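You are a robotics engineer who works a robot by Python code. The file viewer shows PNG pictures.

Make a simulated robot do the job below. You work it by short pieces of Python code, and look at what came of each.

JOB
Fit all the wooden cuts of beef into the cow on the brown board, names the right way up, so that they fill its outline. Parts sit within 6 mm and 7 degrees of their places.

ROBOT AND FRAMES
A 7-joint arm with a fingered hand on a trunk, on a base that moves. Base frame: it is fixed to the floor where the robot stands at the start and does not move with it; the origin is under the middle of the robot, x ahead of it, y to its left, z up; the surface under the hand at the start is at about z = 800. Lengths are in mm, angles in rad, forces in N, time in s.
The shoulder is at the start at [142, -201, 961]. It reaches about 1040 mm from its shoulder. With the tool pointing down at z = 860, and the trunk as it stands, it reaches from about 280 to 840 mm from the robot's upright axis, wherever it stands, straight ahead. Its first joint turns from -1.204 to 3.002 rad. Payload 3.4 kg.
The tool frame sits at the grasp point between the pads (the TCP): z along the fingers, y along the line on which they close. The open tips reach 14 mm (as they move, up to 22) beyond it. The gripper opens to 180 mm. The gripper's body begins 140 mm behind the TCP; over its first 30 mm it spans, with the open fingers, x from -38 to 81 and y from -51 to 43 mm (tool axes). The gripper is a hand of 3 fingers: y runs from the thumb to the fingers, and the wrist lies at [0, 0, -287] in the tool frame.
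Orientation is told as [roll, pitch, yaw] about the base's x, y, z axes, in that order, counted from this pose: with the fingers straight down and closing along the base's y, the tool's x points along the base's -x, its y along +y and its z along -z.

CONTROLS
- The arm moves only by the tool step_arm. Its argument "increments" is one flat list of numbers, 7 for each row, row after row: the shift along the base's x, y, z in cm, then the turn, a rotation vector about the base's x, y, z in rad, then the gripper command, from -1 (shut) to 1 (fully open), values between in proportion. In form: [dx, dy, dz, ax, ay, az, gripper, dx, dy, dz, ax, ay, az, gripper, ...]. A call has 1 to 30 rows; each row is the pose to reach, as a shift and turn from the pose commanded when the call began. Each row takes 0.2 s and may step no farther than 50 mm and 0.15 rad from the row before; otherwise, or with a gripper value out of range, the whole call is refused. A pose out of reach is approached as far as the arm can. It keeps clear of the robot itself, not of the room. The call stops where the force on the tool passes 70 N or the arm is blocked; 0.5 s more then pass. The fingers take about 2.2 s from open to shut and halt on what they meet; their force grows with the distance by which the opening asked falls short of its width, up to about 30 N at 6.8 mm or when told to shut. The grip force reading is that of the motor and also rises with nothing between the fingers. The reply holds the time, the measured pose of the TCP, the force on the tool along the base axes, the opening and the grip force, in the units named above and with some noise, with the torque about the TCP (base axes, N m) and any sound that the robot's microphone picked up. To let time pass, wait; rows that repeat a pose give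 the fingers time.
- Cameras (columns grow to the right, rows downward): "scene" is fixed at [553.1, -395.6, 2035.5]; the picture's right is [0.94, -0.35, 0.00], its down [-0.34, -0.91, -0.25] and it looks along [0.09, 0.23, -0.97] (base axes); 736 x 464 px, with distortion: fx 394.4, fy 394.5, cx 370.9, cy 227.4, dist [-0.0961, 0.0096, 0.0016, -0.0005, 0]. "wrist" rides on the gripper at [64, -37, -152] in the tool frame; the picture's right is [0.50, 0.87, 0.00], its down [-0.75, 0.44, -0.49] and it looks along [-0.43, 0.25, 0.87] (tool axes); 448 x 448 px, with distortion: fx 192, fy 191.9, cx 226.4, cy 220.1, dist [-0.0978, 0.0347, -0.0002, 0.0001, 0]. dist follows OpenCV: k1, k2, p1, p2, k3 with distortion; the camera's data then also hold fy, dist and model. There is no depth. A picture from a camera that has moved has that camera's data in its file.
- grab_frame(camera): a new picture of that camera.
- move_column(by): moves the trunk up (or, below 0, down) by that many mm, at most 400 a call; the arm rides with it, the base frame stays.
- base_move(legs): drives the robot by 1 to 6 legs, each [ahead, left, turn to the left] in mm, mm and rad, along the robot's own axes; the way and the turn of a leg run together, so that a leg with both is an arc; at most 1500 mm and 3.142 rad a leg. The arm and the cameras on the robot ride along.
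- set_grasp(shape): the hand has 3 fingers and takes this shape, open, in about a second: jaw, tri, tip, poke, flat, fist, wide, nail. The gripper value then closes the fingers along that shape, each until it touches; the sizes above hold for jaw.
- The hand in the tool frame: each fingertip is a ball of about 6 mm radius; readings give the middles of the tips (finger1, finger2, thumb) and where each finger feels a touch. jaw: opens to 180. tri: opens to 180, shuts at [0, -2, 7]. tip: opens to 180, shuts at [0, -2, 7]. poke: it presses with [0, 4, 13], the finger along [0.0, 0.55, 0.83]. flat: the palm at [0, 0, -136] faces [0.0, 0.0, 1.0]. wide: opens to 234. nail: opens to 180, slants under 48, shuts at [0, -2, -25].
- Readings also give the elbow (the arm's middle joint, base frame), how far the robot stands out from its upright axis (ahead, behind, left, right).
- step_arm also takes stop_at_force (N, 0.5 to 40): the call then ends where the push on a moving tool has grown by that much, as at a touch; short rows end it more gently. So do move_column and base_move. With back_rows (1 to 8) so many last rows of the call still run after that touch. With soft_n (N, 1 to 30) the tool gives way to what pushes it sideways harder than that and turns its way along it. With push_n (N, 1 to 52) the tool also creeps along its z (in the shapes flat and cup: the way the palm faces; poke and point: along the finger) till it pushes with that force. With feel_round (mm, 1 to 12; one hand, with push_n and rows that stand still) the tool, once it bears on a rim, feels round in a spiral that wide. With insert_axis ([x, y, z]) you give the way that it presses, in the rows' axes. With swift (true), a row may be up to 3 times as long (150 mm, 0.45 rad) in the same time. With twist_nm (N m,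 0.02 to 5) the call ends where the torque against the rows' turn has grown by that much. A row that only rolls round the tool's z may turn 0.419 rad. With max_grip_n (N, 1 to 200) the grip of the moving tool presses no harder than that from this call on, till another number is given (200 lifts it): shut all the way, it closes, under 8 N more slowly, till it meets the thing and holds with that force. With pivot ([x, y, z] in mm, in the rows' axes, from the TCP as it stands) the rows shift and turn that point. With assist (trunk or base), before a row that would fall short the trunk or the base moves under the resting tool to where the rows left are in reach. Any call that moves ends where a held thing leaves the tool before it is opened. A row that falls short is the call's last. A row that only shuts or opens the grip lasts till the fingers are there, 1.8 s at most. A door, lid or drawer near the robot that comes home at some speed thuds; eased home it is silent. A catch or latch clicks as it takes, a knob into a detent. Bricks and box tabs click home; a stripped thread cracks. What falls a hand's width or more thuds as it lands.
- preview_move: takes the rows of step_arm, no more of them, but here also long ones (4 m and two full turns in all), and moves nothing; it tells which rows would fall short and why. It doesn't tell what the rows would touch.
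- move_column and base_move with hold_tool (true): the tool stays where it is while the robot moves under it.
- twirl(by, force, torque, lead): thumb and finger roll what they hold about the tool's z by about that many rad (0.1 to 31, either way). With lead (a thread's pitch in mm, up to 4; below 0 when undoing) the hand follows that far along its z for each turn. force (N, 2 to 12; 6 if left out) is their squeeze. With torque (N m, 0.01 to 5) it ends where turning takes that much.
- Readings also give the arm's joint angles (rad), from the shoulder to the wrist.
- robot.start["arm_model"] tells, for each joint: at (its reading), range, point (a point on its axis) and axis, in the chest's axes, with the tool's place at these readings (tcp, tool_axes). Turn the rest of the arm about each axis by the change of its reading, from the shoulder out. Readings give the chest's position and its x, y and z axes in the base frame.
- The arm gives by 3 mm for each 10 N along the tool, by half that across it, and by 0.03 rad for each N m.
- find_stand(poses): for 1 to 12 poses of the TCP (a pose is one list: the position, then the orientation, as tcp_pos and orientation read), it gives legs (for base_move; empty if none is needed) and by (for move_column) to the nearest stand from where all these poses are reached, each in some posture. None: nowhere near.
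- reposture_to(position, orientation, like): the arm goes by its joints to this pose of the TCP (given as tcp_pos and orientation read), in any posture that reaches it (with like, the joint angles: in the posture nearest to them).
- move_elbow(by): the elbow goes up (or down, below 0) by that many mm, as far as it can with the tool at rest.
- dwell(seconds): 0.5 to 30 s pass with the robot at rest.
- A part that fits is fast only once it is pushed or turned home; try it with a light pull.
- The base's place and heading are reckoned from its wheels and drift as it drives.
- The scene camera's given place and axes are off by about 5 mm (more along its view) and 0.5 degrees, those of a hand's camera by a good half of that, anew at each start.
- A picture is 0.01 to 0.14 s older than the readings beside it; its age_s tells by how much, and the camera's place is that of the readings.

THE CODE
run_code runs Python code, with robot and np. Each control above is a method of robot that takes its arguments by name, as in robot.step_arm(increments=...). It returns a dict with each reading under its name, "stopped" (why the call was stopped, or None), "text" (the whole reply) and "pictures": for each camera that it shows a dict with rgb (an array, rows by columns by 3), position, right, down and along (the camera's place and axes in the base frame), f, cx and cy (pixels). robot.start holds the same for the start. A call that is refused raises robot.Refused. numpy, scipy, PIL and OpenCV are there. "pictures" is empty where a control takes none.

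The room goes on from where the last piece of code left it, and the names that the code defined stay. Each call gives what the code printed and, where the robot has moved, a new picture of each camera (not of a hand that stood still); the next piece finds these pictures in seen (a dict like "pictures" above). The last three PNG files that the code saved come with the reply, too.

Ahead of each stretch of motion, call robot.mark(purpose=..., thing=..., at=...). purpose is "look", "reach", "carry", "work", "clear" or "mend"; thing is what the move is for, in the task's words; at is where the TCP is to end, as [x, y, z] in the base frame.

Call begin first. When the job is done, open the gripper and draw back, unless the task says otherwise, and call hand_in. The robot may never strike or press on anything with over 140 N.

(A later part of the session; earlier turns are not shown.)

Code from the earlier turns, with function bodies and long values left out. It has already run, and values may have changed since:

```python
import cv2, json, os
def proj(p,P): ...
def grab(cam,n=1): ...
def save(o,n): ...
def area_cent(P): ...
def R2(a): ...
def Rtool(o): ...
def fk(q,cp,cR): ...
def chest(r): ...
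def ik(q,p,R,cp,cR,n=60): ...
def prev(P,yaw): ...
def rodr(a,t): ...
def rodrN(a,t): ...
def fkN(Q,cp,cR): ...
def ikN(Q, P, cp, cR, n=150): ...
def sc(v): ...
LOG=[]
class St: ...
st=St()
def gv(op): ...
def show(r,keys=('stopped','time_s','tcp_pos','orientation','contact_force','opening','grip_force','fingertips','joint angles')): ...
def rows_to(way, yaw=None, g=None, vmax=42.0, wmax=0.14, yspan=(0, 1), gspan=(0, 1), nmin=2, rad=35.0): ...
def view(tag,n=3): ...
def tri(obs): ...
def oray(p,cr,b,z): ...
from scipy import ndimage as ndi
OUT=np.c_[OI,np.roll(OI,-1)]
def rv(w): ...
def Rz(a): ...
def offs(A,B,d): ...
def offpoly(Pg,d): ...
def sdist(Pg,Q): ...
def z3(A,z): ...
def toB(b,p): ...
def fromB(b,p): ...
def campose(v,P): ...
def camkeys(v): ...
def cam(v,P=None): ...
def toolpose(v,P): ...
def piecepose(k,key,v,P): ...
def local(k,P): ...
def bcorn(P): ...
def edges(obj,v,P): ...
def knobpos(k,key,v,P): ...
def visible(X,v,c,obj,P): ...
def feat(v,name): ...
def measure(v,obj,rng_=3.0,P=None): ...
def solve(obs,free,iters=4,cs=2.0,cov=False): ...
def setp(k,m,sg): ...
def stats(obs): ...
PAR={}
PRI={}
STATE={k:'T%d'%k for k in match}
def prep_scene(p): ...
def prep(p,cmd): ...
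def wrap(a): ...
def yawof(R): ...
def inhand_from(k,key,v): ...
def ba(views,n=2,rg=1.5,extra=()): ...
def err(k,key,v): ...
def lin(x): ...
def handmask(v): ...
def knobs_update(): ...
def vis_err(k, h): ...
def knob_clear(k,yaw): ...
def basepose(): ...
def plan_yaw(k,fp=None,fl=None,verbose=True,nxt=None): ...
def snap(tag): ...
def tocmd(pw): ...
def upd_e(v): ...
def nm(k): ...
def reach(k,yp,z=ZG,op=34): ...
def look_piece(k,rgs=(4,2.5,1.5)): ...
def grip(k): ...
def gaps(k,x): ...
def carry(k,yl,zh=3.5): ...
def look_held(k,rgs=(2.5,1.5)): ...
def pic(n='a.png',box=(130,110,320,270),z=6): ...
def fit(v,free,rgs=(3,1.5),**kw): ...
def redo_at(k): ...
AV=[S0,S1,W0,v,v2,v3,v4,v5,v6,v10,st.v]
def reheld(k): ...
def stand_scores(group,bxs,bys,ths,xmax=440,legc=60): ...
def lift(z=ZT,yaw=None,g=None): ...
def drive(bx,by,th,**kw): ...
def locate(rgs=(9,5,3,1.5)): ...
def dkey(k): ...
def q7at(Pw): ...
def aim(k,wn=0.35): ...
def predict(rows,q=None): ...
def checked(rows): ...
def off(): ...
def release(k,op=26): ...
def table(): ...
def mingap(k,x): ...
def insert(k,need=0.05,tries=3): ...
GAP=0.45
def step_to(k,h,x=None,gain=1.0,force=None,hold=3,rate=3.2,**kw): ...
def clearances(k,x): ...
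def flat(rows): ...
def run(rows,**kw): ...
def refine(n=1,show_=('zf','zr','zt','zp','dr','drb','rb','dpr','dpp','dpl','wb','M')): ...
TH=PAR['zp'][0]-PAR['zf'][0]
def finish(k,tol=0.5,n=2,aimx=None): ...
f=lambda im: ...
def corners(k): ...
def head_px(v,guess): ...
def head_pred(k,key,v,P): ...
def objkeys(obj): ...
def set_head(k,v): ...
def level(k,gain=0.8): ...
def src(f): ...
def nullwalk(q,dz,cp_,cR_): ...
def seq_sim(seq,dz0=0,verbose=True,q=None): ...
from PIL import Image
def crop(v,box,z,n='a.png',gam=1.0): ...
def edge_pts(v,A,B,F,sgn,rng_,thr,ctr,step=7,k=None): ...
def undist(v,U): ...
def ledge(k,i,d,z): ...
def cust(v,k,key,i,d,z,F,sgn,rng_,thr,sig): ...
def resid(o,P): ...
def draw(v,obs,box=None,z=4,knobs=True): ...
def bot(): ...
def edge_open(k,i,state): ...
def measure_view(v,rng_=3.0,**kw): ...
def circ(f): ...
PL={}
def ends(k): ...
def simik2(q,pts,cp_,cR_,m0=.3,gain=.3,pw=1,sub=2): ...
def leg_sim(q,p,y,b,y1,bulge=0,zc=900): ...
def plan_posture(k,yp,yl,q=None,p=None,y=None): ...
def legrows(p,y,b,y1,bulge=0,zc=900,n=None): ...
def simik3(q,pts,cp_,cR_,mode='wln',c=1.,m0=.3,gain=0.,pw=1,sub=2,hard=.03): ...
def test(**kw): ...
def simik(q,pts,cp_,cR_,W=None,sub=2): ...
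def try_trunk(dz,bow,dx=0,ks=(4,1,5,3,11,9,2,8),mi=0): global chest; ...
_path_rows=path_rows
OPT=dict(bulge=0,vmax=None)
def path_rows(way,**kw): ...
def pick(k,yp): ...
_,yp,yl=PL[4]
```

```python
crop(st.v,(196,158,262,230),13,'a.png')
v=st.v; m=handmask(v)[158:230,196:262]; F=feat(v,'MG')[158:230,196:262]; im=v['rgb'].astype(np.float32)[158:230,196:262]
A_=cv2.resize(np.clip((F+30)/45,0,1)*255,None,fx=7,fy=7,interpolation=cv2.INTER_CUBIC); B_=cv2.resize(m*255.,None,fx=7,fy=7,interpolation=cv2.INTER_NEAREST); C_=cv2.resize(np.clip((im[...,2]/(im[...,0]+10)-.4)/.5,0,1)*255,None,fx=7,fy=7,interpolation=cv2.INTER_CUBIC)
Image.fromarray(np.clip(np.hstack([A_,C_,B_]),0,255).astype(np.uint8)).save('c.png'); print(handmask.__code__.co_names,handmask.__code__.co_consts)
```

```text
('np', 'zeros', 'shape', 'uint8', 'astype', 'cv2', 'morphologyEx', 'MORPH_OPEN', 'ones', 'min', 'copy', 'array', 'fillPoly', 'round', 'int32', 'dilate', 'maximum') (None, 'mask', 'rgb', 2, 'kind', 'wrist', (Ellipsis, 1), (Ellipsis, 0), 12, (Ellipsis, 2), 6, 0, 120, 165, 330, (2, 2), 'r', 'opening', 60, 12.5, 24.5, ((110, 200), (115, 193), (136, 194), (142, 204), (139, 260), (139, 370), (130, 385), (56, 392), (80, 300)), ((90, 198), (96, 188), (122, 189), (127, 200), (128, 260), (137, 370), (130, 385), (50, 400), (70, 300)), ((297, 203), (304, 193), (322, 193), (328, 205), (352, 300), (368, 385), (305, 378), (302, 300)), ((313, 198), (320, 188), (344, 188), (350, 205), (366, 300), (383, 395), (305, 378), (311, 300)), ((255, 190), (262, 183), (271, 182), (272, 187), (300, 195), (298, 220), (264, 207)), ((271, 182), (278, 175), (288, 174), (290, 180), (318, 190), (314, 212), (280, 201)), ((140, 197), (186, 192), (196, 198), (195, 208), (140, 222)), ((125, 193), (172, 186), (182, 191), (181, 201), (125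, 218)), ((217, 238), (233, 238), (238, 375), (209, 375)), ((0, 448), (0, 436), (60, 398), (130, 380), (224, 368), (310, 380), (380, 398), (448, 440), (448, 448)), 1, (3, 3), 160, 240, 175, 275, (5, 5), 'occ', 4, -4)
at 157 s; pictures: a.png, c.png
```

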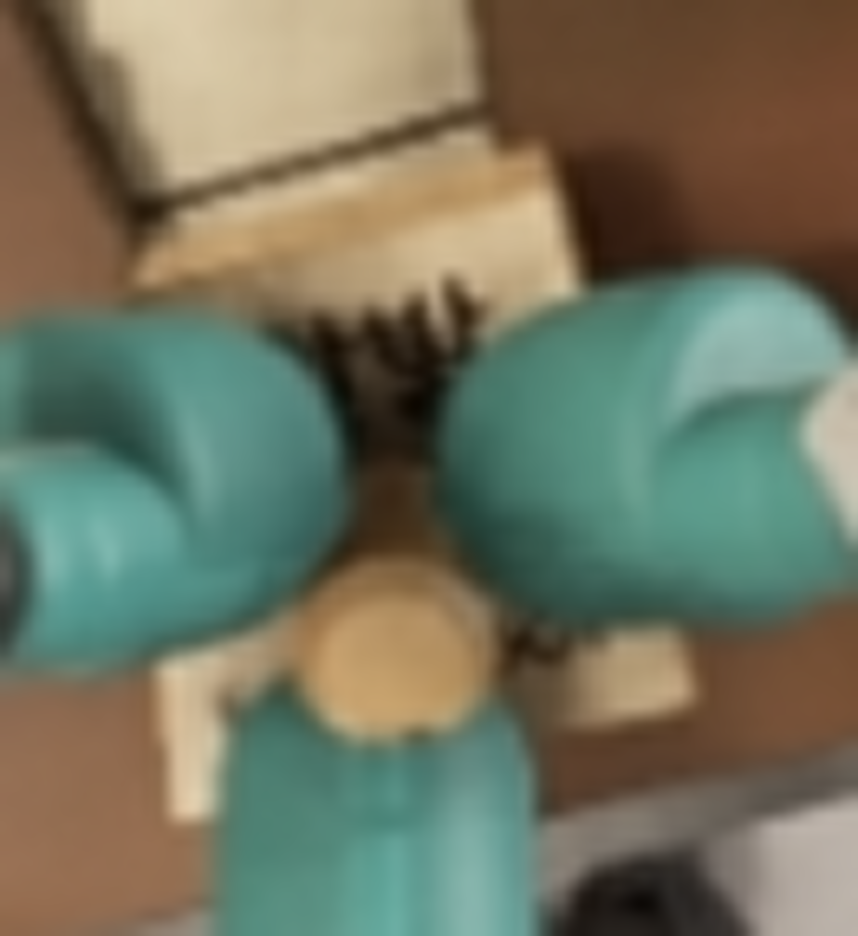

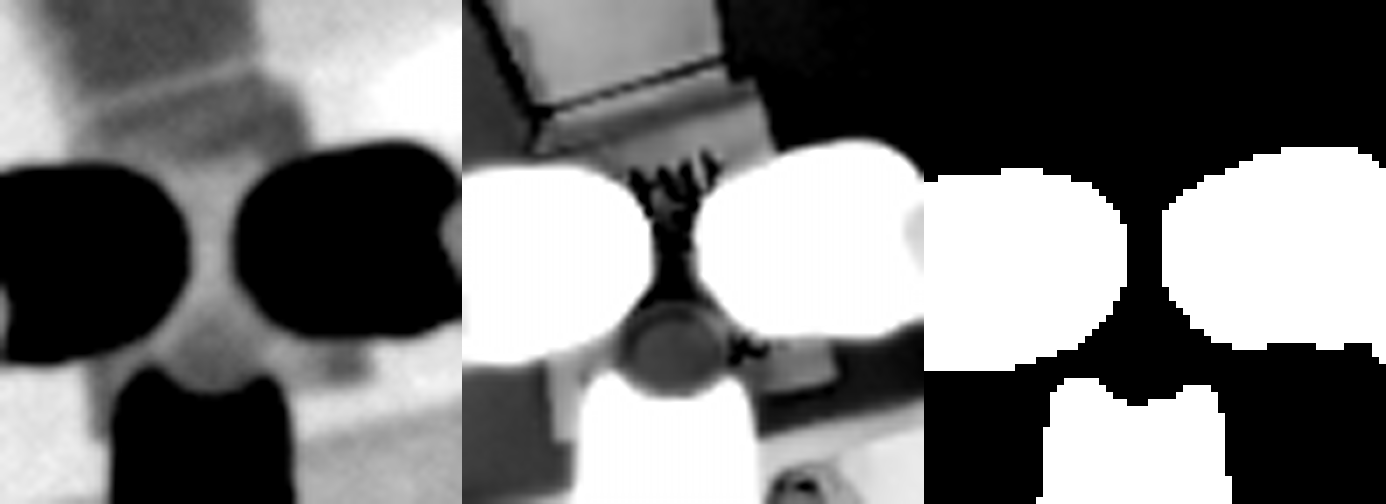

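```python
def edge_pts(v,A,B,F,sgn,rng_,thr,ctr,step=7,cm=4,tw=3,mw=None):
    c=cam(v); mask=handmask(v); pa,pb=proj(c,np.array([A,B])); Ln=np.linalg.norm(pb-pa); n=int((Ln-2*cm)/step)
    if n<1: return np.zeros((0,2))
    out=[]; ss=np.arange(-rng_-2,rng_+2.01,.25); pc=proj(c,ctr[None])[0]; F=F.astype(np.float32)
    for t in (cm+(np.arange(n)+.5)*(Ln-2*cm)/n)/Ln:
        u,u2=proj(c,np.array([A+(B-A)*t,A+(B-A)*(t+.01)])); T=(u2-u)/np.linalg.norm(u2-u); N=np.array([-T[1],T[0]]); N*=np.sign(N@(pc-u))
        G=(u+ss[None,:,None]*N+np.arange(-tw,tw+.1,1)[:,None,None]*T).astype(np.float32); gi=np.round(G).astype(int)
        if gi.min()<2 or gi.max()>445: continue
        mk=mask[gi[...,1],gi[...,0]].any(0)
        if mk[np.abs(ss)<=(99 if mw is None else mw)].any(): continue
        pr=cv2.remap(F,G[...,0],G[...,1],cv2.INTER_CUBIC).mean(0); g=ndi.gaussian_filter1d(pr,2.0,order=1,mode='nearest')*4*sgn
        w=g*np.exp(-.5*(ss/rng_)**2)*(np.abs(ss)<=rng_); j=int(w.argmax())
        while 0<j<len(g)-1 and max(g[j-1],g[j+1])>g[j]: j+=1 if g[j+1]>g[j-1] else -1
        if j<2 or j>len(g)-3 or g[j]<thr or abs(ss[j])>rng_ or mk[np.abs(ss-ss[j])<=1.75].any(): continue
        d=.5*(g[j-1]-g[j+1])/(g[j-1]-2*g[j]+g[j+1]); out.append(u+N*(ss[j]+.25*d))
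    return np.array(out).reshape(-1,2)
def cust(v,k,key,i,d,z,F,sgn,rng_,thr,sig,**kw):
    R,t=piecepose(k,key,v,PAR); a,b,n=ledge(k,i,d,z); U=edge_pts(v,R@a+t,R@b+t,F,sgn,rng_,thr,t,**kw)
    if len(U): return [dict(v=v,obj=('head',k,key),cust=(a,b),m=undist(v,U),u=U,sig=np.full(len(U),sig),i=np.full(len(U),i))]
    return []
def BRr(v):
    if 'BRr' not in v: im=v['rgb'].astype(np.float32); v['BRr']=im[...,2]/(im[...,0]+10)*100
    return v['BRr']
_mv3=measure_view; FINE=dict(step=2.6,cm=2,tw=1,mw=1.5)
def measure_view(v,rng_=3.0,**kw):
    ob=_mv3(v,rng_,**kw)
    if v['kind']!='wrist': return ob
    for k,key in v['state'].items():
        if k not in (4,13): continue
        R,t=piecepose(k,key,v,PAR); cl=R.T@(campose(v,PAR)[1]-t)
        if np.linalg.norm(cl)>(215 if key[0] in 'TF' else 330): continue
        ob[:]=[o for o in ob if not(o['obj'][1:]==(k,key) and (o['obj'][0]=='piece' or 'cust' in o))]; rg=min(rng_,2.5)
        for i in range(len(local(k,PAR))):
            a,b,n=ledge(k,i,0,0); s=-(cl[:2]-a[:2])@n
            if s>6: ob+=cust(v,k,key,i,PAR['dpp'][0]+.1,0,BRr(v),1,rg,2.5,.5,**FINE)
            else: ob+=cust(v,k,key,i,PAR['dpl'][0],0,feat(v,'L'),1,rg,9,.4,**FINE)
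    return ob
key=STATE[4]; PAR[key]=PRI[key][0].copy(); st.ob=fit(st.v,[key],(3,2,1.5)); reheld(4); e,w=err(4,key,st.v); st.w=w; print(w,corners(4),PAR[key]-PRI[key][0],st.v['st'])
for o in st.ob:
    if o['obj'][1:2]==(4,): print(o['obj'],o['i'],o['r'].round(1))
pic('b.png',box=(180,140,280,240),z=9)
```

```text
[ 2.1027 -2.3987 -0.0068] 19.410226478566415 {'rim': -1.97}
[-0.0083 -0.0115 -0.0068] {'F4': 19.0, 'F3': 19.3, 'F2': 19.8, 'F1': 19.6} [ 0.27   -0.6255 -0.0066  0.156  -0.0031  0.0084] {'line': (17, 0.06), 'rimbot': (10, 0.66), 'bout': (14, 0.45), 'piece': (40, 0.12), 'head': (22, 0.16)}
('head', 4, 'H4_145') [] [-0.1 -0.4]
('head', 4, 'H4_145') [0 0 0 0] [-0.5  0.2  0.2  0.6]
('head', 4, 'H4_145') [1] [1.3]
('head', 4, 'H4_145') [2 2 2 2 2 2 2 2] [ 0.1  0.1  0.6  0.2  0.2  0.1 -0.2  0.1]
('head', 4, 'H4_145') [3 3 3] [0.6 0.1 0.4]
at 157 s; pictures: b.png
```

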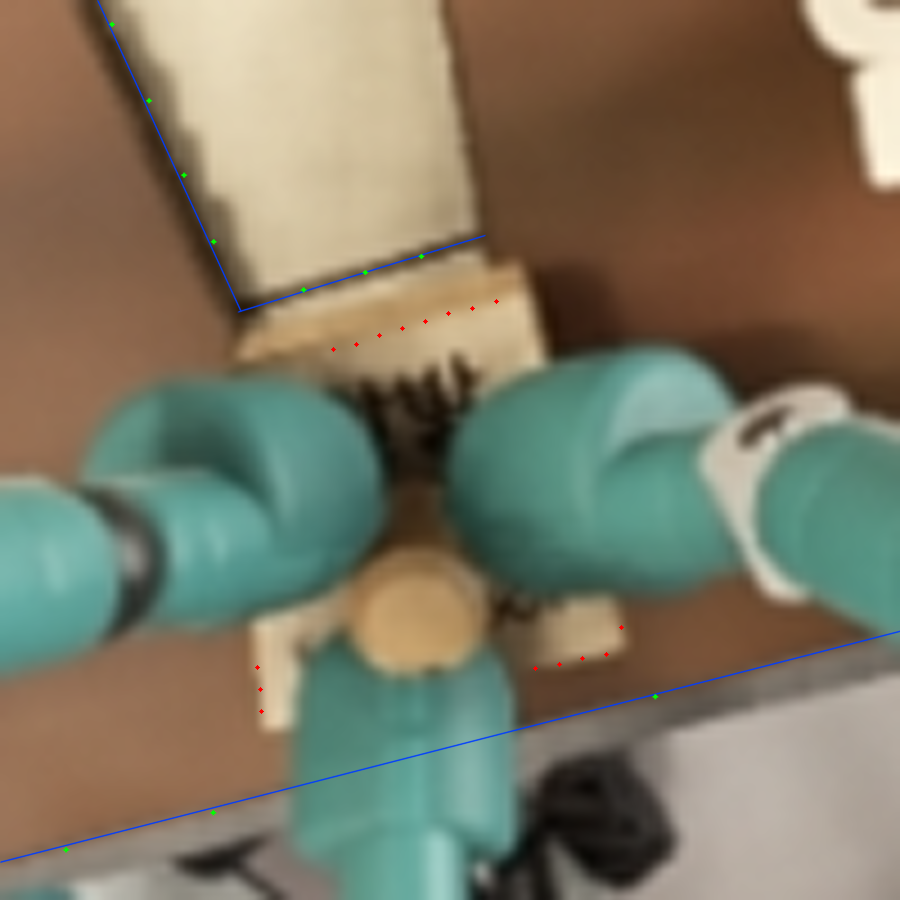

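```python
step_to(4,TH+0.3,gain=0.85); print(corners(4),st.v['st']); AV.append(st.v); pic('b.png',box=(110,30,330,270),z=4)
```

```text
dq [  7   2 -19  19  -9 -14   0] cmd [-1.521  2.005  0.007] -6.9
 held 4 x [0.107 0.688 0.026] aim [ 0.313 -0.039  0.001] h 11.58 tilt [-0.012 -0.005] lo/hi 11.2 11.9 gaps {'rim': -0.63} dH [ 0.178 -0.762  0.018  0.199  0.004  0.007] n 0 e [ 1.1  0.2 -0.4] F [0.0, 0.0, -0.4]
{'F4': 11.2, 'F3': 11.7, 'F2': 11.9, 'F1': 11.6} {'line': (15, 0.11), 'rimtop': (2, 0.1), 'rimbot': (11, 0.67), 'bout': (13, 0.45), 'piece': (25, 0.15), 'head': (29, 0.24)}
at 158 s; pictures: scene, wrist, b.png
```

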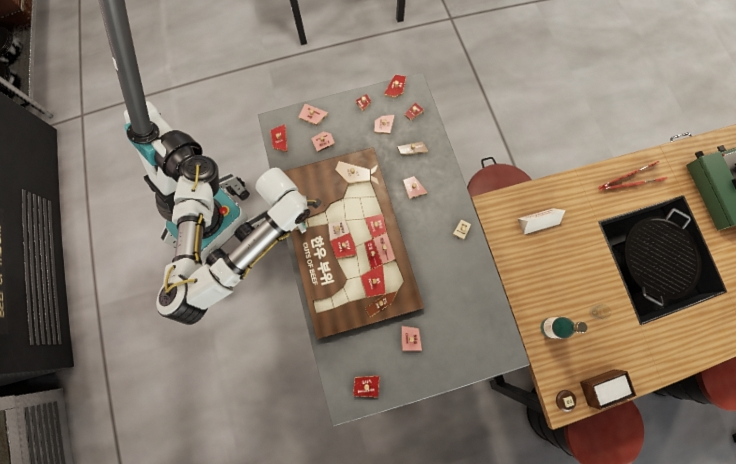

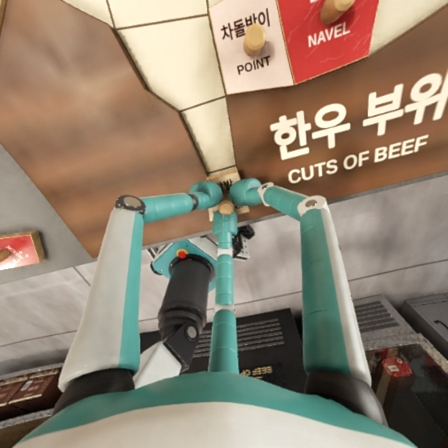

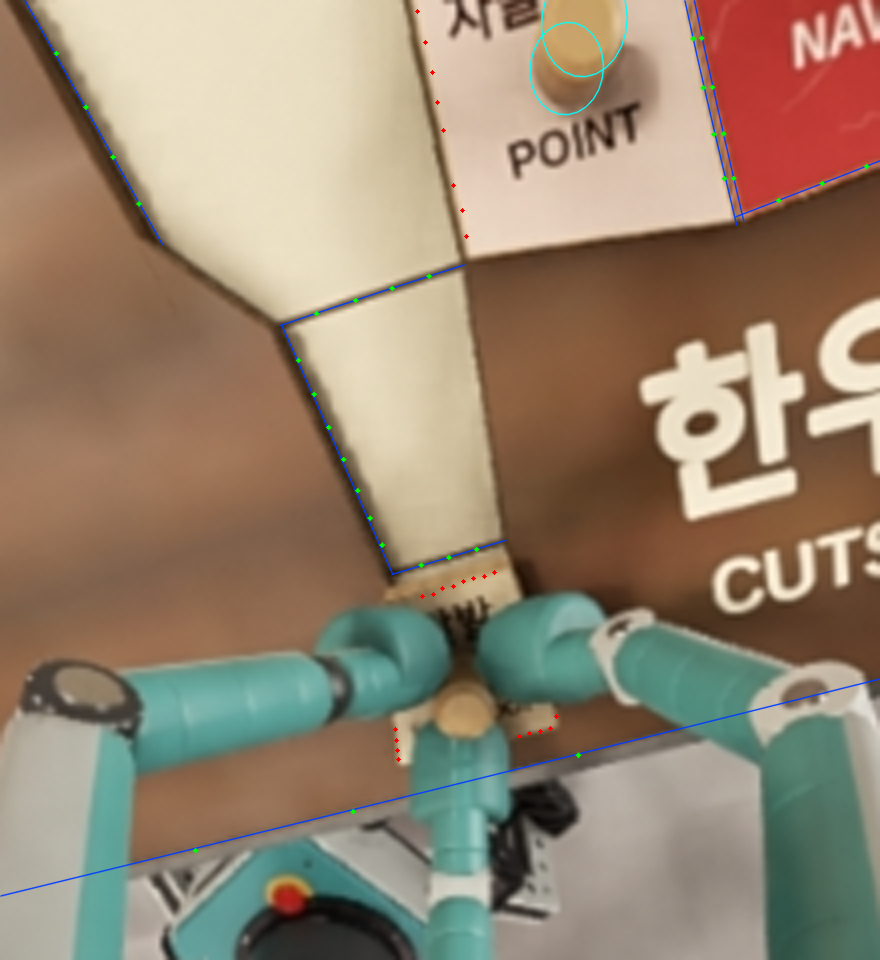

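```python
v=st.v; c=cam(v); W=PAR['V'].reshape(-1,2)
def over(v,box,z,k=None,n='b.png'):
    x0,y0,x1,y1=box; im=np.ascontiguousarray(cv2.resize(v['rgb'][y0:y1,x0:x1],None,fx=z,fy=z,interpolation=cv2.INTER_CUBIC)); c=cam(v)
    def ln(A,B,col):
        U=proj(c,A+(B-A)*np.linspace(0,1,12)[:,None]); cv2.polylines(im,[np.round((U-[x0,y0]+.5)*z*8).astype(np.int32)],False,col,1,cv2.LINE_AA,3)
    W=PAR['V'].reshape(-1,2); ctr=v['tcps'][:2] if False else campose(v,PAR)[1][:2]
    for a,b in OUT[:,:2]:
        if np.linalg.norm((W[a]+W[b])/2-ctr)<200:
            ln(np.r_[W[a],PAR['zr'][0]],np.r_[W[b],PAR['zr'][0]],(0,255,255)); ln(np.r_[W[a],PAR['zf'][0]],np.r_[W[b],PAR['zf'][0]],(0,0,255))
    if k:
        R,t=piecepose(k,v['state'][k],v,PAR); L=offpoly(local(k,PAR),-GAP)
        for zz,col in((0,(255,0,0)),(-TH,(255,255,0))):
            P=z3(L,zz)@R.T+t
            for i in range(len(P)): ln(P[i],P[(i+1)%len(P)],col)
    Image.fromarray(im).save(n)
over(v,(165,85,265,230),7,4)
for o in st.ob:
    print(o['obj'],o['i'],(o['r']*o['sig']).round(1))
print(campose(v,PAR)[1],PAR[v['C']])
```

```text
Traceback (most recent call last):
  File "code123", line 16, in <module>
    over(v,(165,85,265,230),7,4)
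    ~~~~^^^^^^^^^^^^^^^^^^^^^^^^
  File "code123", line 15, in over
    Image.fromarray(im).save(n)
    ~~~~~~~~~~~~~~~^^^^
TypeError: Cannot handle this data type: (1, 1, 3), <f4
at 158 s; pictures: none, as the robot has not moved
```

```python
def over(v,box,z,k=None,n='b.png'):
    x0,y0,x1,y1=box; im=np.ascontiguousarray(np.clip(cv2.resize(v['rgb'][y0:y1,x0:x1],None,fx=z,fy=z,interpolation=cv2.INTER_CUBIC),0,255).astype(np.uint8)); c=cam(v)
    def ln(A,B,col):
        U=proj(c,A+(B-A)*np.linspace(0,1,12)[:,None]); cv2.polylines(im,[np.round(((U-[x0,y0]+.5)*z-.5)*8).astype(np.int32)],False,col,1,cv2.LINE_AA,3)
    W=PAR['V'].reshape(-1,2); ctr=campose(v,PAR)[1][:2]
    for a,b in OUT[:,:2]:
        if np.linalg.norm((W[a]+W[b])/2-ctr)<200:
            ln(np.r_[W[a],PAR['zr'][0]],np.r_[W[b],PAR['zr'][0]],(0,255,255)); ln(np.r_[W[a],PAR['zf'][0]],np.r_[W[b],PAR['zf'][0]],(0,0,255))
    if k:
        R,t=piecepose(k,v['state'][k],v,PAR); L=offpoly(local(k,PAR),-GAP)
        for zz,col in((0,(255,0,0)),(-TH,(255,255,0))):
            P=z3(L,zz)@R.T+t
            for i in range(len(P)): ln(P[i],P[(i+1)%len(P)],col)
    Image.fromarray(im).save(n)
over(v,(165,85,265,230),7,4)
for o in st.ob:
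    print(o['obj'],o['i'],(o['r']*o['sig']).round(1))
print(campose(v,PAR)[1],PAR[v['C']])
```

```text
('line',) [11 11 11 11 11 11 11 11 23 23 23 23 29 29 29] [ 0.1 -0.  -0.  -0.  -0.1 -0.1 -0.1 -0.1  0.1  0.1  0.   0.  -0.1  0.1  0.1]
('rimtop',) [1 1] [0.1 0.1]
('rimbot',) [2 2 2 2 4 4 4 4 4 4 4] [-0.5 -0.3 -0.1  0.  -0.4 -0.5 -0.4 -0.6 -0.6 -0.6 -0.7]
('bout',) [0 0 0 0 0 1 1 1 1 1 1 1 1] [0.2 0.1 0.1 0.  0.  0.6 0.5 0.3 0.4 0.3 0.4 0.4 0.5]
('piece', 1, 'T1') [0 0 0 1 1 4 4] [ 0.1  0.  -0.1  0.1  0.2  0.3  0.1]
('piece', 18, 'P18') [1 1 1 1 1 1] [-0.5 -0.6 -0.5 -0.2 -0.2  0. ]
('piece', 19, 'P19') [0 0 0 0 0 0 4 4 4 4 4 4] [ 0.  -0.   0.1  0.   0.1  0.2 -0.  -0.   0.1  0.1 -0.1  0. ]
('head', 4, 'H4_145') [] [-0.  -0.1]
('head', 18, 'P18') [3 3 3 3 3 3 3 3 3 3] [-0.3 -0.6  0.2  0.  -0.2  0.2  0.3  1.   0.   0.4]
('head', 4, 'H4_145') [0 0 0 0] [0.1 0.  0.2 0.1]
('head', 4, 'H4_145') [1] [0.4]
('head', 4, 'H4_145') [2 2 2 2 2 2 2 2] [ 0.2  0.2  0.5  0.4  0.   0.3 -0.3 -0. ]
('head', 4, 'H4_145') [3 3 3 3] [0.  0.1 0.1 0.1]
[ 511.6183  -35.0124 1009.6322] [ 0.     -0.0003  0.0017  1.3291 -0.0925 -0.1986]
at 158 s; pictures: b.png
```

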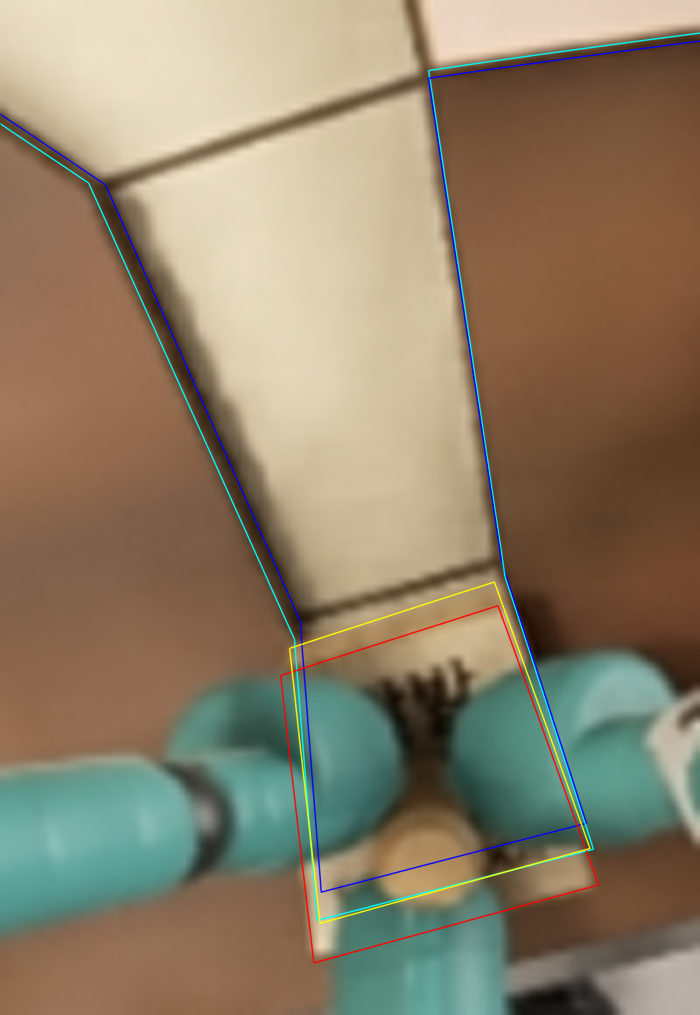

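```python
key=STATE[4]; R,t=piecepose(4,key,v,PAR); cl=R.T@(campose(v,PAR)[1]-t)
for i in range(4):
    a,b,n=ledge(4,i,.72,0); print(i,'s',round(-(cl[:2]-a[:2])@n,1),proj(cam(v),np.array([R@a+t,R@b+t])).round(1).tolist())
    U=edge_pts(v,R@a+t,R@b+t,feat(v,'L'),1,3,6,t,**FINE); print('   L',U.round(1).tolist())
L_=feat(v,'L'); M_=handmask(v)
for y in range(166,182): print(y,L_[y,233:245].round().astype(int),M_[y,233:245])
```

```text
0 s -89.5 [[208.7, 222.0], [250.4, 210.6]]
   L [[239.4, 213.7], [242.0, 212.9], [244.6, 212.3], [247.2, 211.6]]
1 s 9.2 [[249.9, 211.4], [235.2, 170.7]]
   L [[248.5, 208.7], [239.1, 176.2], [238.1, 173.5]]
2 s 46.8 [[236.2, 171.2], [204.3, 181.4]]
   L [[233.1, 172.7], [230.5, 173.5], [227.8, 173.9], [225.2, 174.8], [222.8, 176.2]]
3 s -23.5 [[204.8, 180.6], [209.7, 222.5]]
   L [[208.4, 212.0], [208.6, 214.5], [208.9, 217.0], [209.2, 219.5]]
166 [ 68  85 102  67  59  65  66  67  67  69  70  71] [0 0 0 0 0 0 0 0 0 0 0 0]
167 [128 132 133  86  56  61  64  65  67  68  70  72] [0 0 0 0 0 0 0 0 0 0 0 0]
168 [140 138 140 117  65  59  62  63  65  68  69  70] [0 0 0 0 0 0 0 0 0 0 0 0]
169 [139 136 139 137  79  51  51  54  56  59  66  68] [0 0 0 0 0 0 0 0 0 0 0 0]
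170 [136 130 132 131  93  45  38  40  41  46  57  66] [0 0 0 0 0 0 0 0 0 0 0 0]
171 [131 125 128 133 110  46  28  33  35  38  49  62] [0 0 0 0 0 0 0 0 0 0 0 0]
172 [139 142 147 156 136  61  22  30  34  37  44  57] [0 0 0 0 0 0 0 0 0 0 0 0]
173 [164 171 172 172 155  89  32  24  31  36  39  51] [0 0 0 0 0 0 0 0 0 0 0 0]
174 [180 179 176 176 165 115  53  23  25  32  36  46] [0 0 0 0 0 0 0 0 0 0 0 0]
175 [177 173 170 170 169 141  75  27  22  29  35  42] [0 0 0 0 0 0 0 0 0 0 0 0]
176 [177 173 169 167 166 149  93  35  20  29  34  39] [0 0 0 0 0 0 0 0 0 0 0 0]
177 [172 169 166 164 166 156 113  51  18  23  29  35] [0 0 0 0 0 0 0 0 0 0 0 0]
178 [164 162 159 158 164 161 134  70  24  25  34  44] [0 0 0 0 0 0 0 0 0 0 0 0]
179 [158 155 154 154 161 161 144  84  48  56  68  82] [0 0 0 0 0 0 0 0 0 0 0 0]
180 [155 155 154 150 149 132 109  89  87  91  93  95] [0 0 0 0 0 0 0 0 1 1 1 1]
181 [137 148 144 121 100  93  91  94  96  98  98  98] [0 0 0 0 0 0 1 1 1 1 1 1]
at 158 s; pictures: none, as the robot has not moved
```

```python
def measure_view(v,rng_=3.0,**kw):
    ob=_mv3(v,rng_,**kw)
    if v['kind']!='wrist': return ob
    for k,key in v['state'].items():
        if k not in (4,13): continue
        R,t=piecepose(k,key,v,PAR); cl=R.T@(campose(v,PAR)[1]-t)
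        if np.linalg.norm(cl)>(215 if key[0] in 'TF' else 330): continue
        ob[:]=[o for o in ob if not(o['obj'][1:]==(k,key) and (o['obj'][0]=='piece' or 'cust' in o))]; rg=min(rng_+.5,2.5)
        for i in range(len(local(k,PAR))):
            a,b,n=ledge(k,i,0,0); s=-(cl[:2]-a[:2])@n; up=TH if key[0] in 'TF' else float(np.clip(t[2]-PAR['zr'][0],0,TH))
            if s>18: ob+=cust(v,k,key,i,PAR['dpp'][0]+.1,0,BRr(v),1,rg,2.5,.7,**FINE)
            else: ob+=cust(v,k,key,i,PAR['dpl'][0],-up*.7 if s>0 else 0,feat(v,'L'),1,rg,9,.35,**FINE)
    return ob
PAR[key]=PRI[key][0].copy(); st.ob=fit(st.v,[key],(3,2,1.5)); reheld(4); e,w=err(4,key,st.v); st.w=w; print(w,corners(4),PAR[key]-PRI[key][0],st.v['st'])
for o in st.ob:
    if o['obj'][1:2]==(4,): print(o['obj'],o['i'],(o['r']*o['sig']).round(1))
over(v,(165,120,265,230),8,4)
```

```text
[ 0.4078  0.1474 -0.0033] 11.517297537616173 {'rim': 0.15}
[-0.0368 -0.0194 -0.0033] {'F4': 10.3, 'F3': 11.8, 'F2': 12.7, 'F1': 11.6} [-0.4288 -0.6429 -0.0122  0.1265  0.0095  0.0352] {'line': (15, 0.11), 'rimtop': (2, 0.1), 'rimbot': (11, 0.68), 'bout': (13, 0.45), 'piece': (25, 0.15), 'head': (30, 0.25)}
('head', 4, 'H4_145') [] [ 0.  -0.1]
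('head', 4, 'H4_145') [0 0 0 0] [ 0.2 -0.   0.  -0.1]
('head', 4, 'H4_145') [1 1 1] [0.2 0.1 0. ]
('head', 4, 'H4_145') [2 2 2 2 2 2 2 2] [ 0.7  0.4  0.7  0.6  0.3  0.2 -0.2 -0.4]
('head', 4, 'H4_145') [3 3 3] [ 0.1  0.1 -0. ]
at 158 s; pictures: b.png
```

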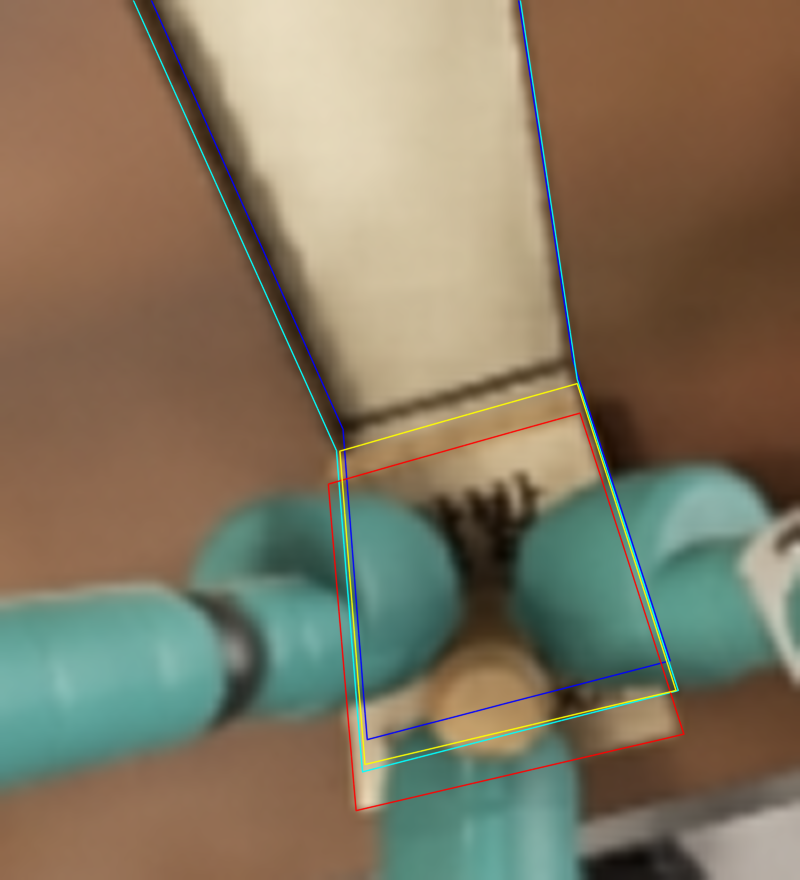

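```python
step_to(4,1.0,x=st.x+np.array([0.1,0.,0.]),force=3.5,rate=2.6,hold=2); print(corners(4),st.r['contact_force']); over(st.v,(165,120,265,230),7,4)
```

```text
dq [  5   0 -30  12 -16 -21   0] cmd [0.1 0.  0. ] -10.5
 held 4 x [1.611 0.087 0.002] aim [ 0.313 -0.039  0.001] h 2.14 tilt [-0.044 -0.022] lo/hi 0.7 3.5 gaps {'rim': -0.12} dH [-0.664 -0.724 -0.006  0.179  0.011  0.042] n 0 e [2.  0.3 0.7] F [-0.6, -0.4, 0.4]
{'F4': 0.7, 'F3': 2.5, 'F2': 3.5, 'F1': 2.2} [-0.6, -0.4, 0.4]
at 160 s; pictures: scene, wrist, b.png
```

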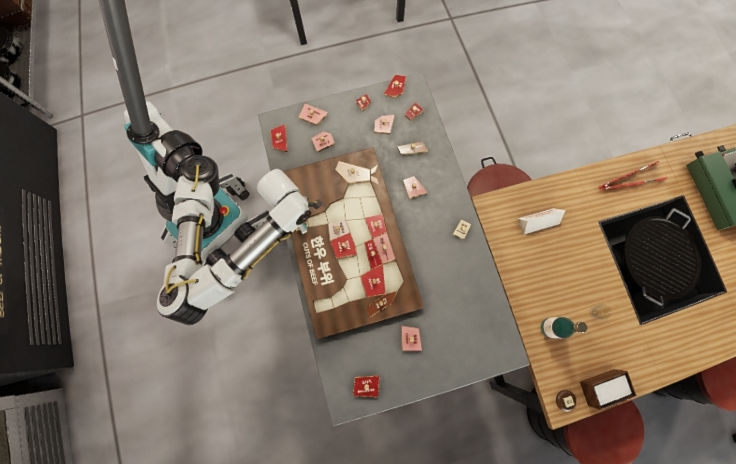

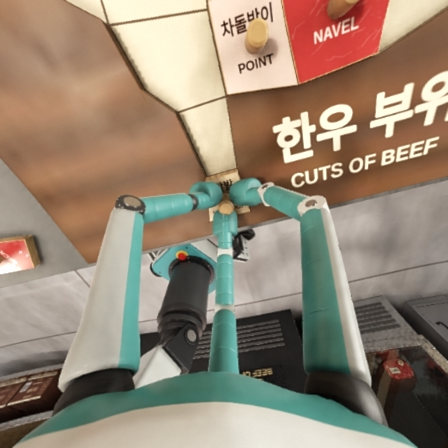

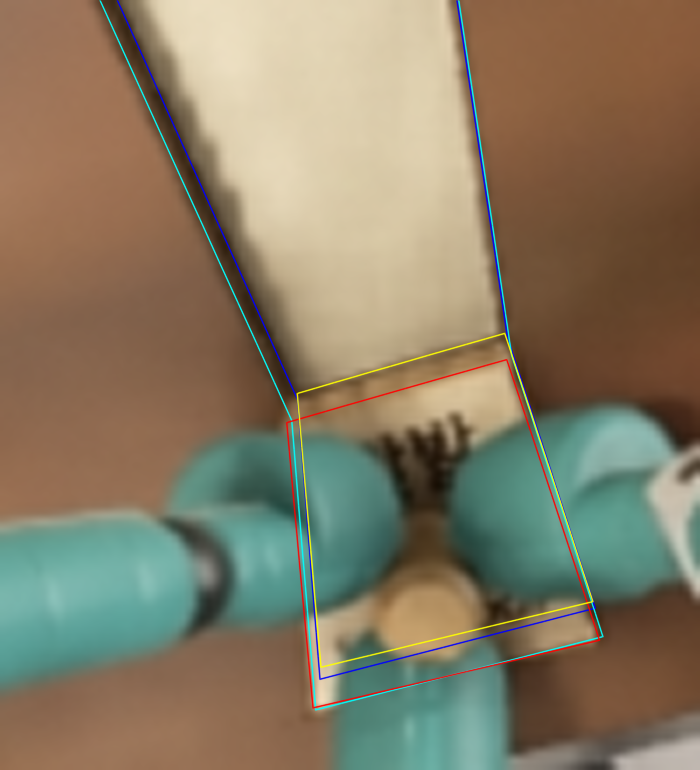

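```python
st.aim=np.array([-0.4,0,0]); step_to(4,0.4,gain=1.0,hold=2)
if st.x[0]>0.3: step_to(4,min(st.h,0.6),gain=1.0,hold=2)
v=release(4); AV.append(st.v); over(st.v,(165,120,265,230),7,4); table()
for k in (1,5,3):
    yp,yl=plan_yaw(k); PL[k]=(k,yp,yl); plan_posture(k,yp,yl)
```

```text
dq [ 4  5 -4  7 -2 -4  2] cmd [-2.011 -0.087 -0.002] -1.7
 held 4 x [-0.226  0.588  0.004] aim [-0.4  0.   0. ] h 0.85 tilt [-0.042 -0.018] lo/hi -0.5 2.1 gaps {'rim': -0.06} dH [-0.929 -0.806 -0.005  0.184  0.014  0.038] n 0 e [1.9 1.1 1.2] F [1.4, -1.1, 1.0]
 placed 4 [-0.245  0.516 -0.003] gaps {'rim': 0.01} nb {} (23, 0.17) e [1.2 0.9 0.2] t 161.6
{4: [-0.245, 0.516, -0.003], 10: [0.121, -0.13, 0.003], 12: [-0.247, 0.616, -0.001], 14: [0.942, -0.321, 0.001], 17: [-0.406, 0.357, -0.003], 18: [-0.602, -0.08, 0.01], 19: [0.023, 0.476, 0.008], 21: [-0.044, -0.096, 0.003], 15: [1.125, 0.706, 0.007]}
piece 1 neck yaw now 2.27 pick 2.33 place 0.70 vis 0.26 clear 19.0 q7 0.73 1.25 margins [0.25 0.5 ] [0.1 0. ]
   1 pick  [ 0.18  2.35  0.45  2.29 -0.91  1.2   0.54] end 0.22 j2 path 0.11 j2 elbow [ 414.  -20. 1234.] minz 1079 step 0.20
   1 place [ 0.7   2.   -0.26  1.66 -1.17  1.6   1.29] end 0.40 j6 path 0.24 j2 elbow [ 358. -145. 1122.] minz 1122 step 0.08
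piece 5 hind shank yaw now 2.27 pick 3.00 place -0.35 vis 0.32 clear 73.0 q7 -0.65 1.53 margins [0.21 0.22] [0.1 0.1]
   5 pick  [-0.45  2.44  0.71  1.25 -0.97  1.43 -0.7 ] end 0.12 j2 path 0.03 j2 elbow [ 544.   79. 1150.] minz 1079 step 0.25
   5 place [ 1.48  2.35 -1.16  1.43 -1.23  1.67  1.53] end 0.21 j2 path 0.03 j6 elbow [ 152. -177. 1100.] minz 1047 step 0.37
piece 3 knuckle yaw now 2.27 pick 1.30 place 2.71 vis 0.32 clear 34.3 q7 1.28 -1.49 margins [0.51 0.31] [0.  0.1]
   3 pick  [ 0.19  2.29  0.19  1.96 -0.93  1.26  1.15] end 0.27 j2 path 0.14 j2 elbow [ 419.  -39. 1215.] minz 1079 step 0.24
   3 place [ 1.46  2.24 -1.09  1.38 -1.28  1.67 -1.46] end 0.32 j2 path 0.13 j6 elbow [ 191. -186. 1089.] minz 1076 step 0.28
at 162 s; pictures: scene, wrist, b.png
```

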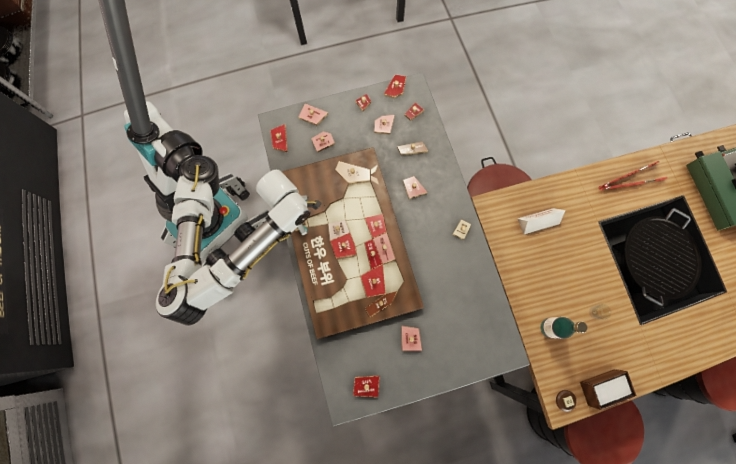

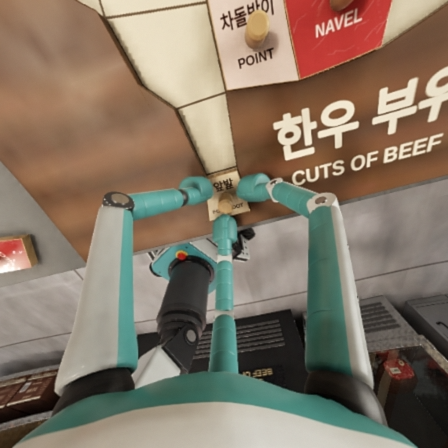

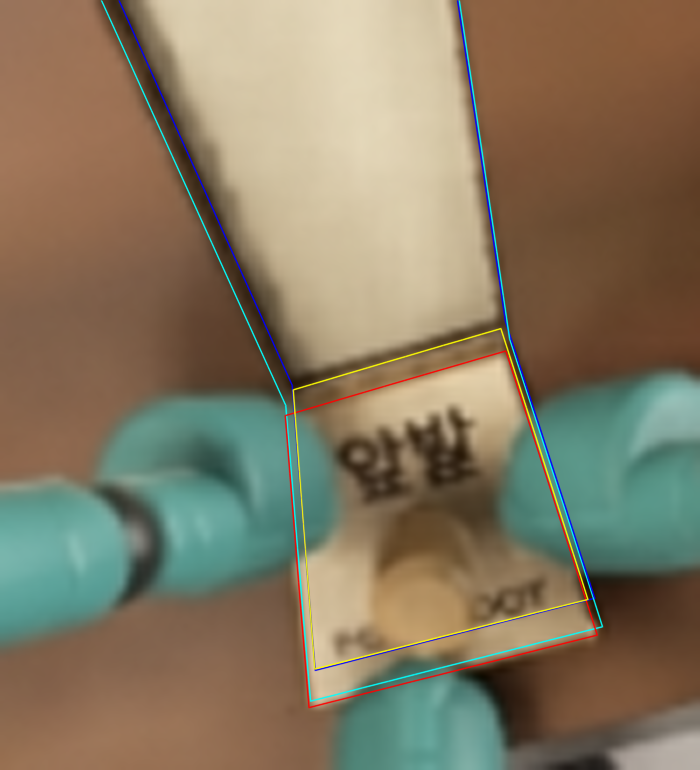

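```python
_,yp,yl=PL[1]; OPT.update(bulge=50,vmax=None); pick(1,yp)
if circ(st.r['fingertips'])[2].max()<146:
    OPT.update(bulge=0,vmax=None); carry(1,yl,zh=5); AV.append(st.v); pic('a.png',z=5); print(corners(1),circ(st.r['fingertips']),st.r['joint angles'])
```

```text
pred q [ 0.21  2.36  0.42  2.29 -0.89  1.18  0.52] margin 0.20 j2 elbow [ 408.  -18. 1240.] min z 1079.0 rows 13
 at 1 off [ 1.   -0.15] z 830.2 moved [0.681 0.078 0.007] n 14 e [0.9 1.1 0.8] {'bout': (8, 0.1), 'piece': (39, 0.07)} F [0.0, 0.2, -0.6]
 grip 1 op 10.2 11.2 knob [1.35 0.58] H [  2.34   -0.763  -0.702 -19.433   0.002  -0.013] turned -0.01 n 17 F [0.1, 0.6, -0.6]
 fingers (array([-1. ,  0.9]), 9.9, array([105., 127., 128.])) [0.215, 2.351, 0.41, 2.302, -0.906, 1.182, 0.524]
  pred q [ 0.7   2.06 -0.29  1.65 -1.11  1.58  1.25] margin 0.43 j6 elbow [ 350. -137. 1142.] min z 1142.0 rows 17
 held 1 x [-0.422 -1.399 -0.011] aim [-0.293 -0.773  0.002] h 18.39 tilt [-0.006 -0.032] lo/hi 16.5 19.9 gaps {'rim': 0.6, 17: 2.31} dH [-0.071 -0.154 -0.013  0.31  -0.027 -0.019] n 19 e [ 0.8 -0.3  0.7] F [-1.3, -0.2, 0.2]
{'H3': 17.3, 'L1': 16.5, 'M1': 18.2, 'T1': 19.9, 'H2': 19.6} (array([-1. , -0.1]), 10.4, array([113., 116., 131.])) [0.66, 2.169, -0.365, 1.674, -1.009, 1.466, 1.199]
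at 170 s; pictures: scene, wrist, b.png, a.png
```

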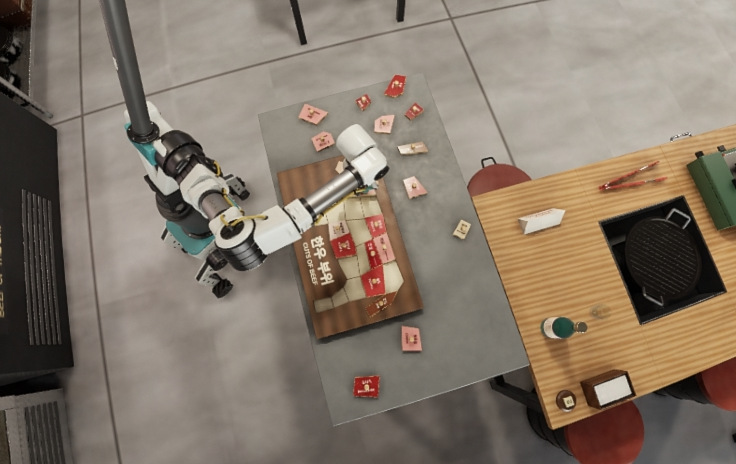

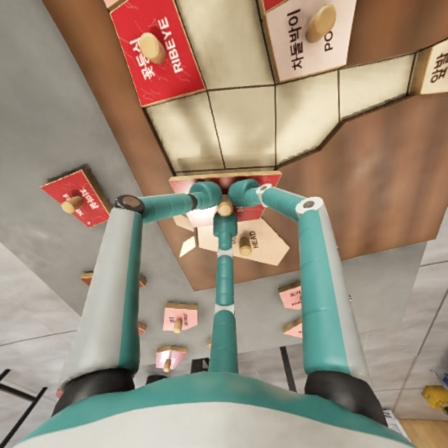

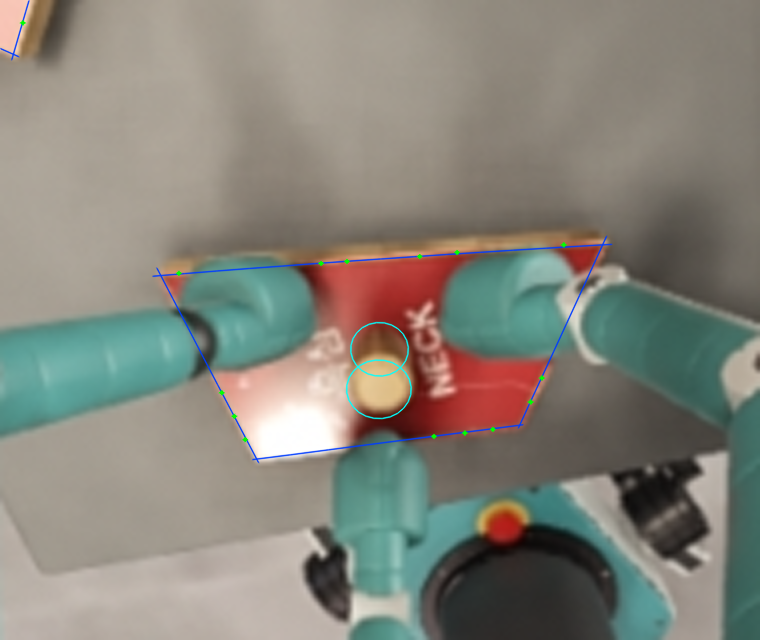

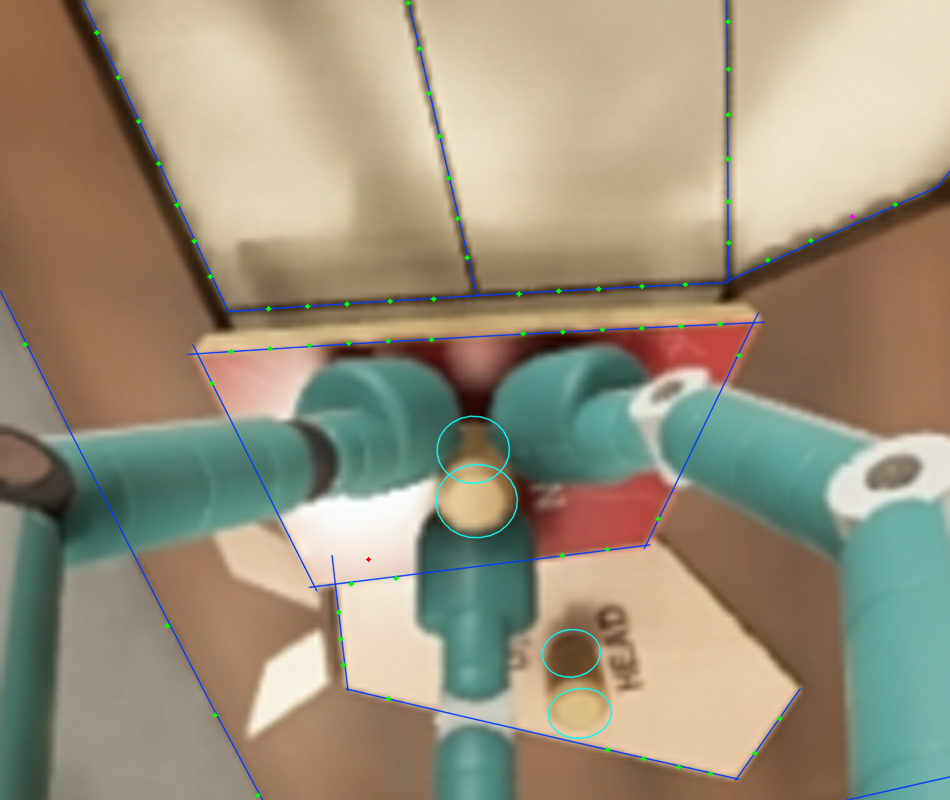

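```python
def wide(k,lim=3.0):
    best=None
    for wn in (.35,.1,.03,.01,.003):
        a=aim(k,wn)
        if np.hypot(*a[:2])<=lim: best=a
    return best
a=wide(1,3.5); print(a,gaps(1,a))
step_to(1,1.0,x=a-.5*bot(),gain=0.9,force=4,hold=2); print(corners(1))
if st.h<3 and max(corners(1).values())<5.5 and not st.r['stopped']:
    st.aim=np.array([0.,0.5,0.]); step_to(1,0.6,gain=1.0,hold=2)
pic('b.png',z=4)
```

```text
[-0.9346 -2.4318  0.0036] {'rim': 1.27, 17: 3.47}
  dq [  0 -19 -21  19 -21 -28  -2] cmd [-0.635 -0.899  0.013] -17.4
 held 1 x [-0.764 -0.819  0.021] aim [-0.293 -0.773  0.002] h 0.82 tilt [ 0.025 -0.017] lo/hi -0.4 2.0 gaps {'rim': 0.29, 17: 1.29} dH [-0.143 -0.165  0.003  0.533  0.005 -0.028] n 19 e [1.2 1.2 0.3] F [0.3, -0.7, 0.2]
{'H3': 1.2, 'L1': -0.4, 'M1': 0.1, 'T1': 0.6, 'H2': 2.0}
  dq [-11   2   7  -4   5   0  16] cmd [ 0.764  1.319 -0.021] -0.2
 held 1 x [ 0.032  0.457 -0.001] aim [0.  0.5 0. ] h 0.72 tilt [ 0.024 -0.011] lo/hi -0.1 1.6 gaps {'rim': 0.2, 17: 0.6} dH [-0.119 -0.227 -0.002  0.472  0.006 -0.023] n 19 e [1.2 1.2 0.4] F [0.5, 1.3, 0.2]
at 173 s; pictures: scene, wrist, b.png
```

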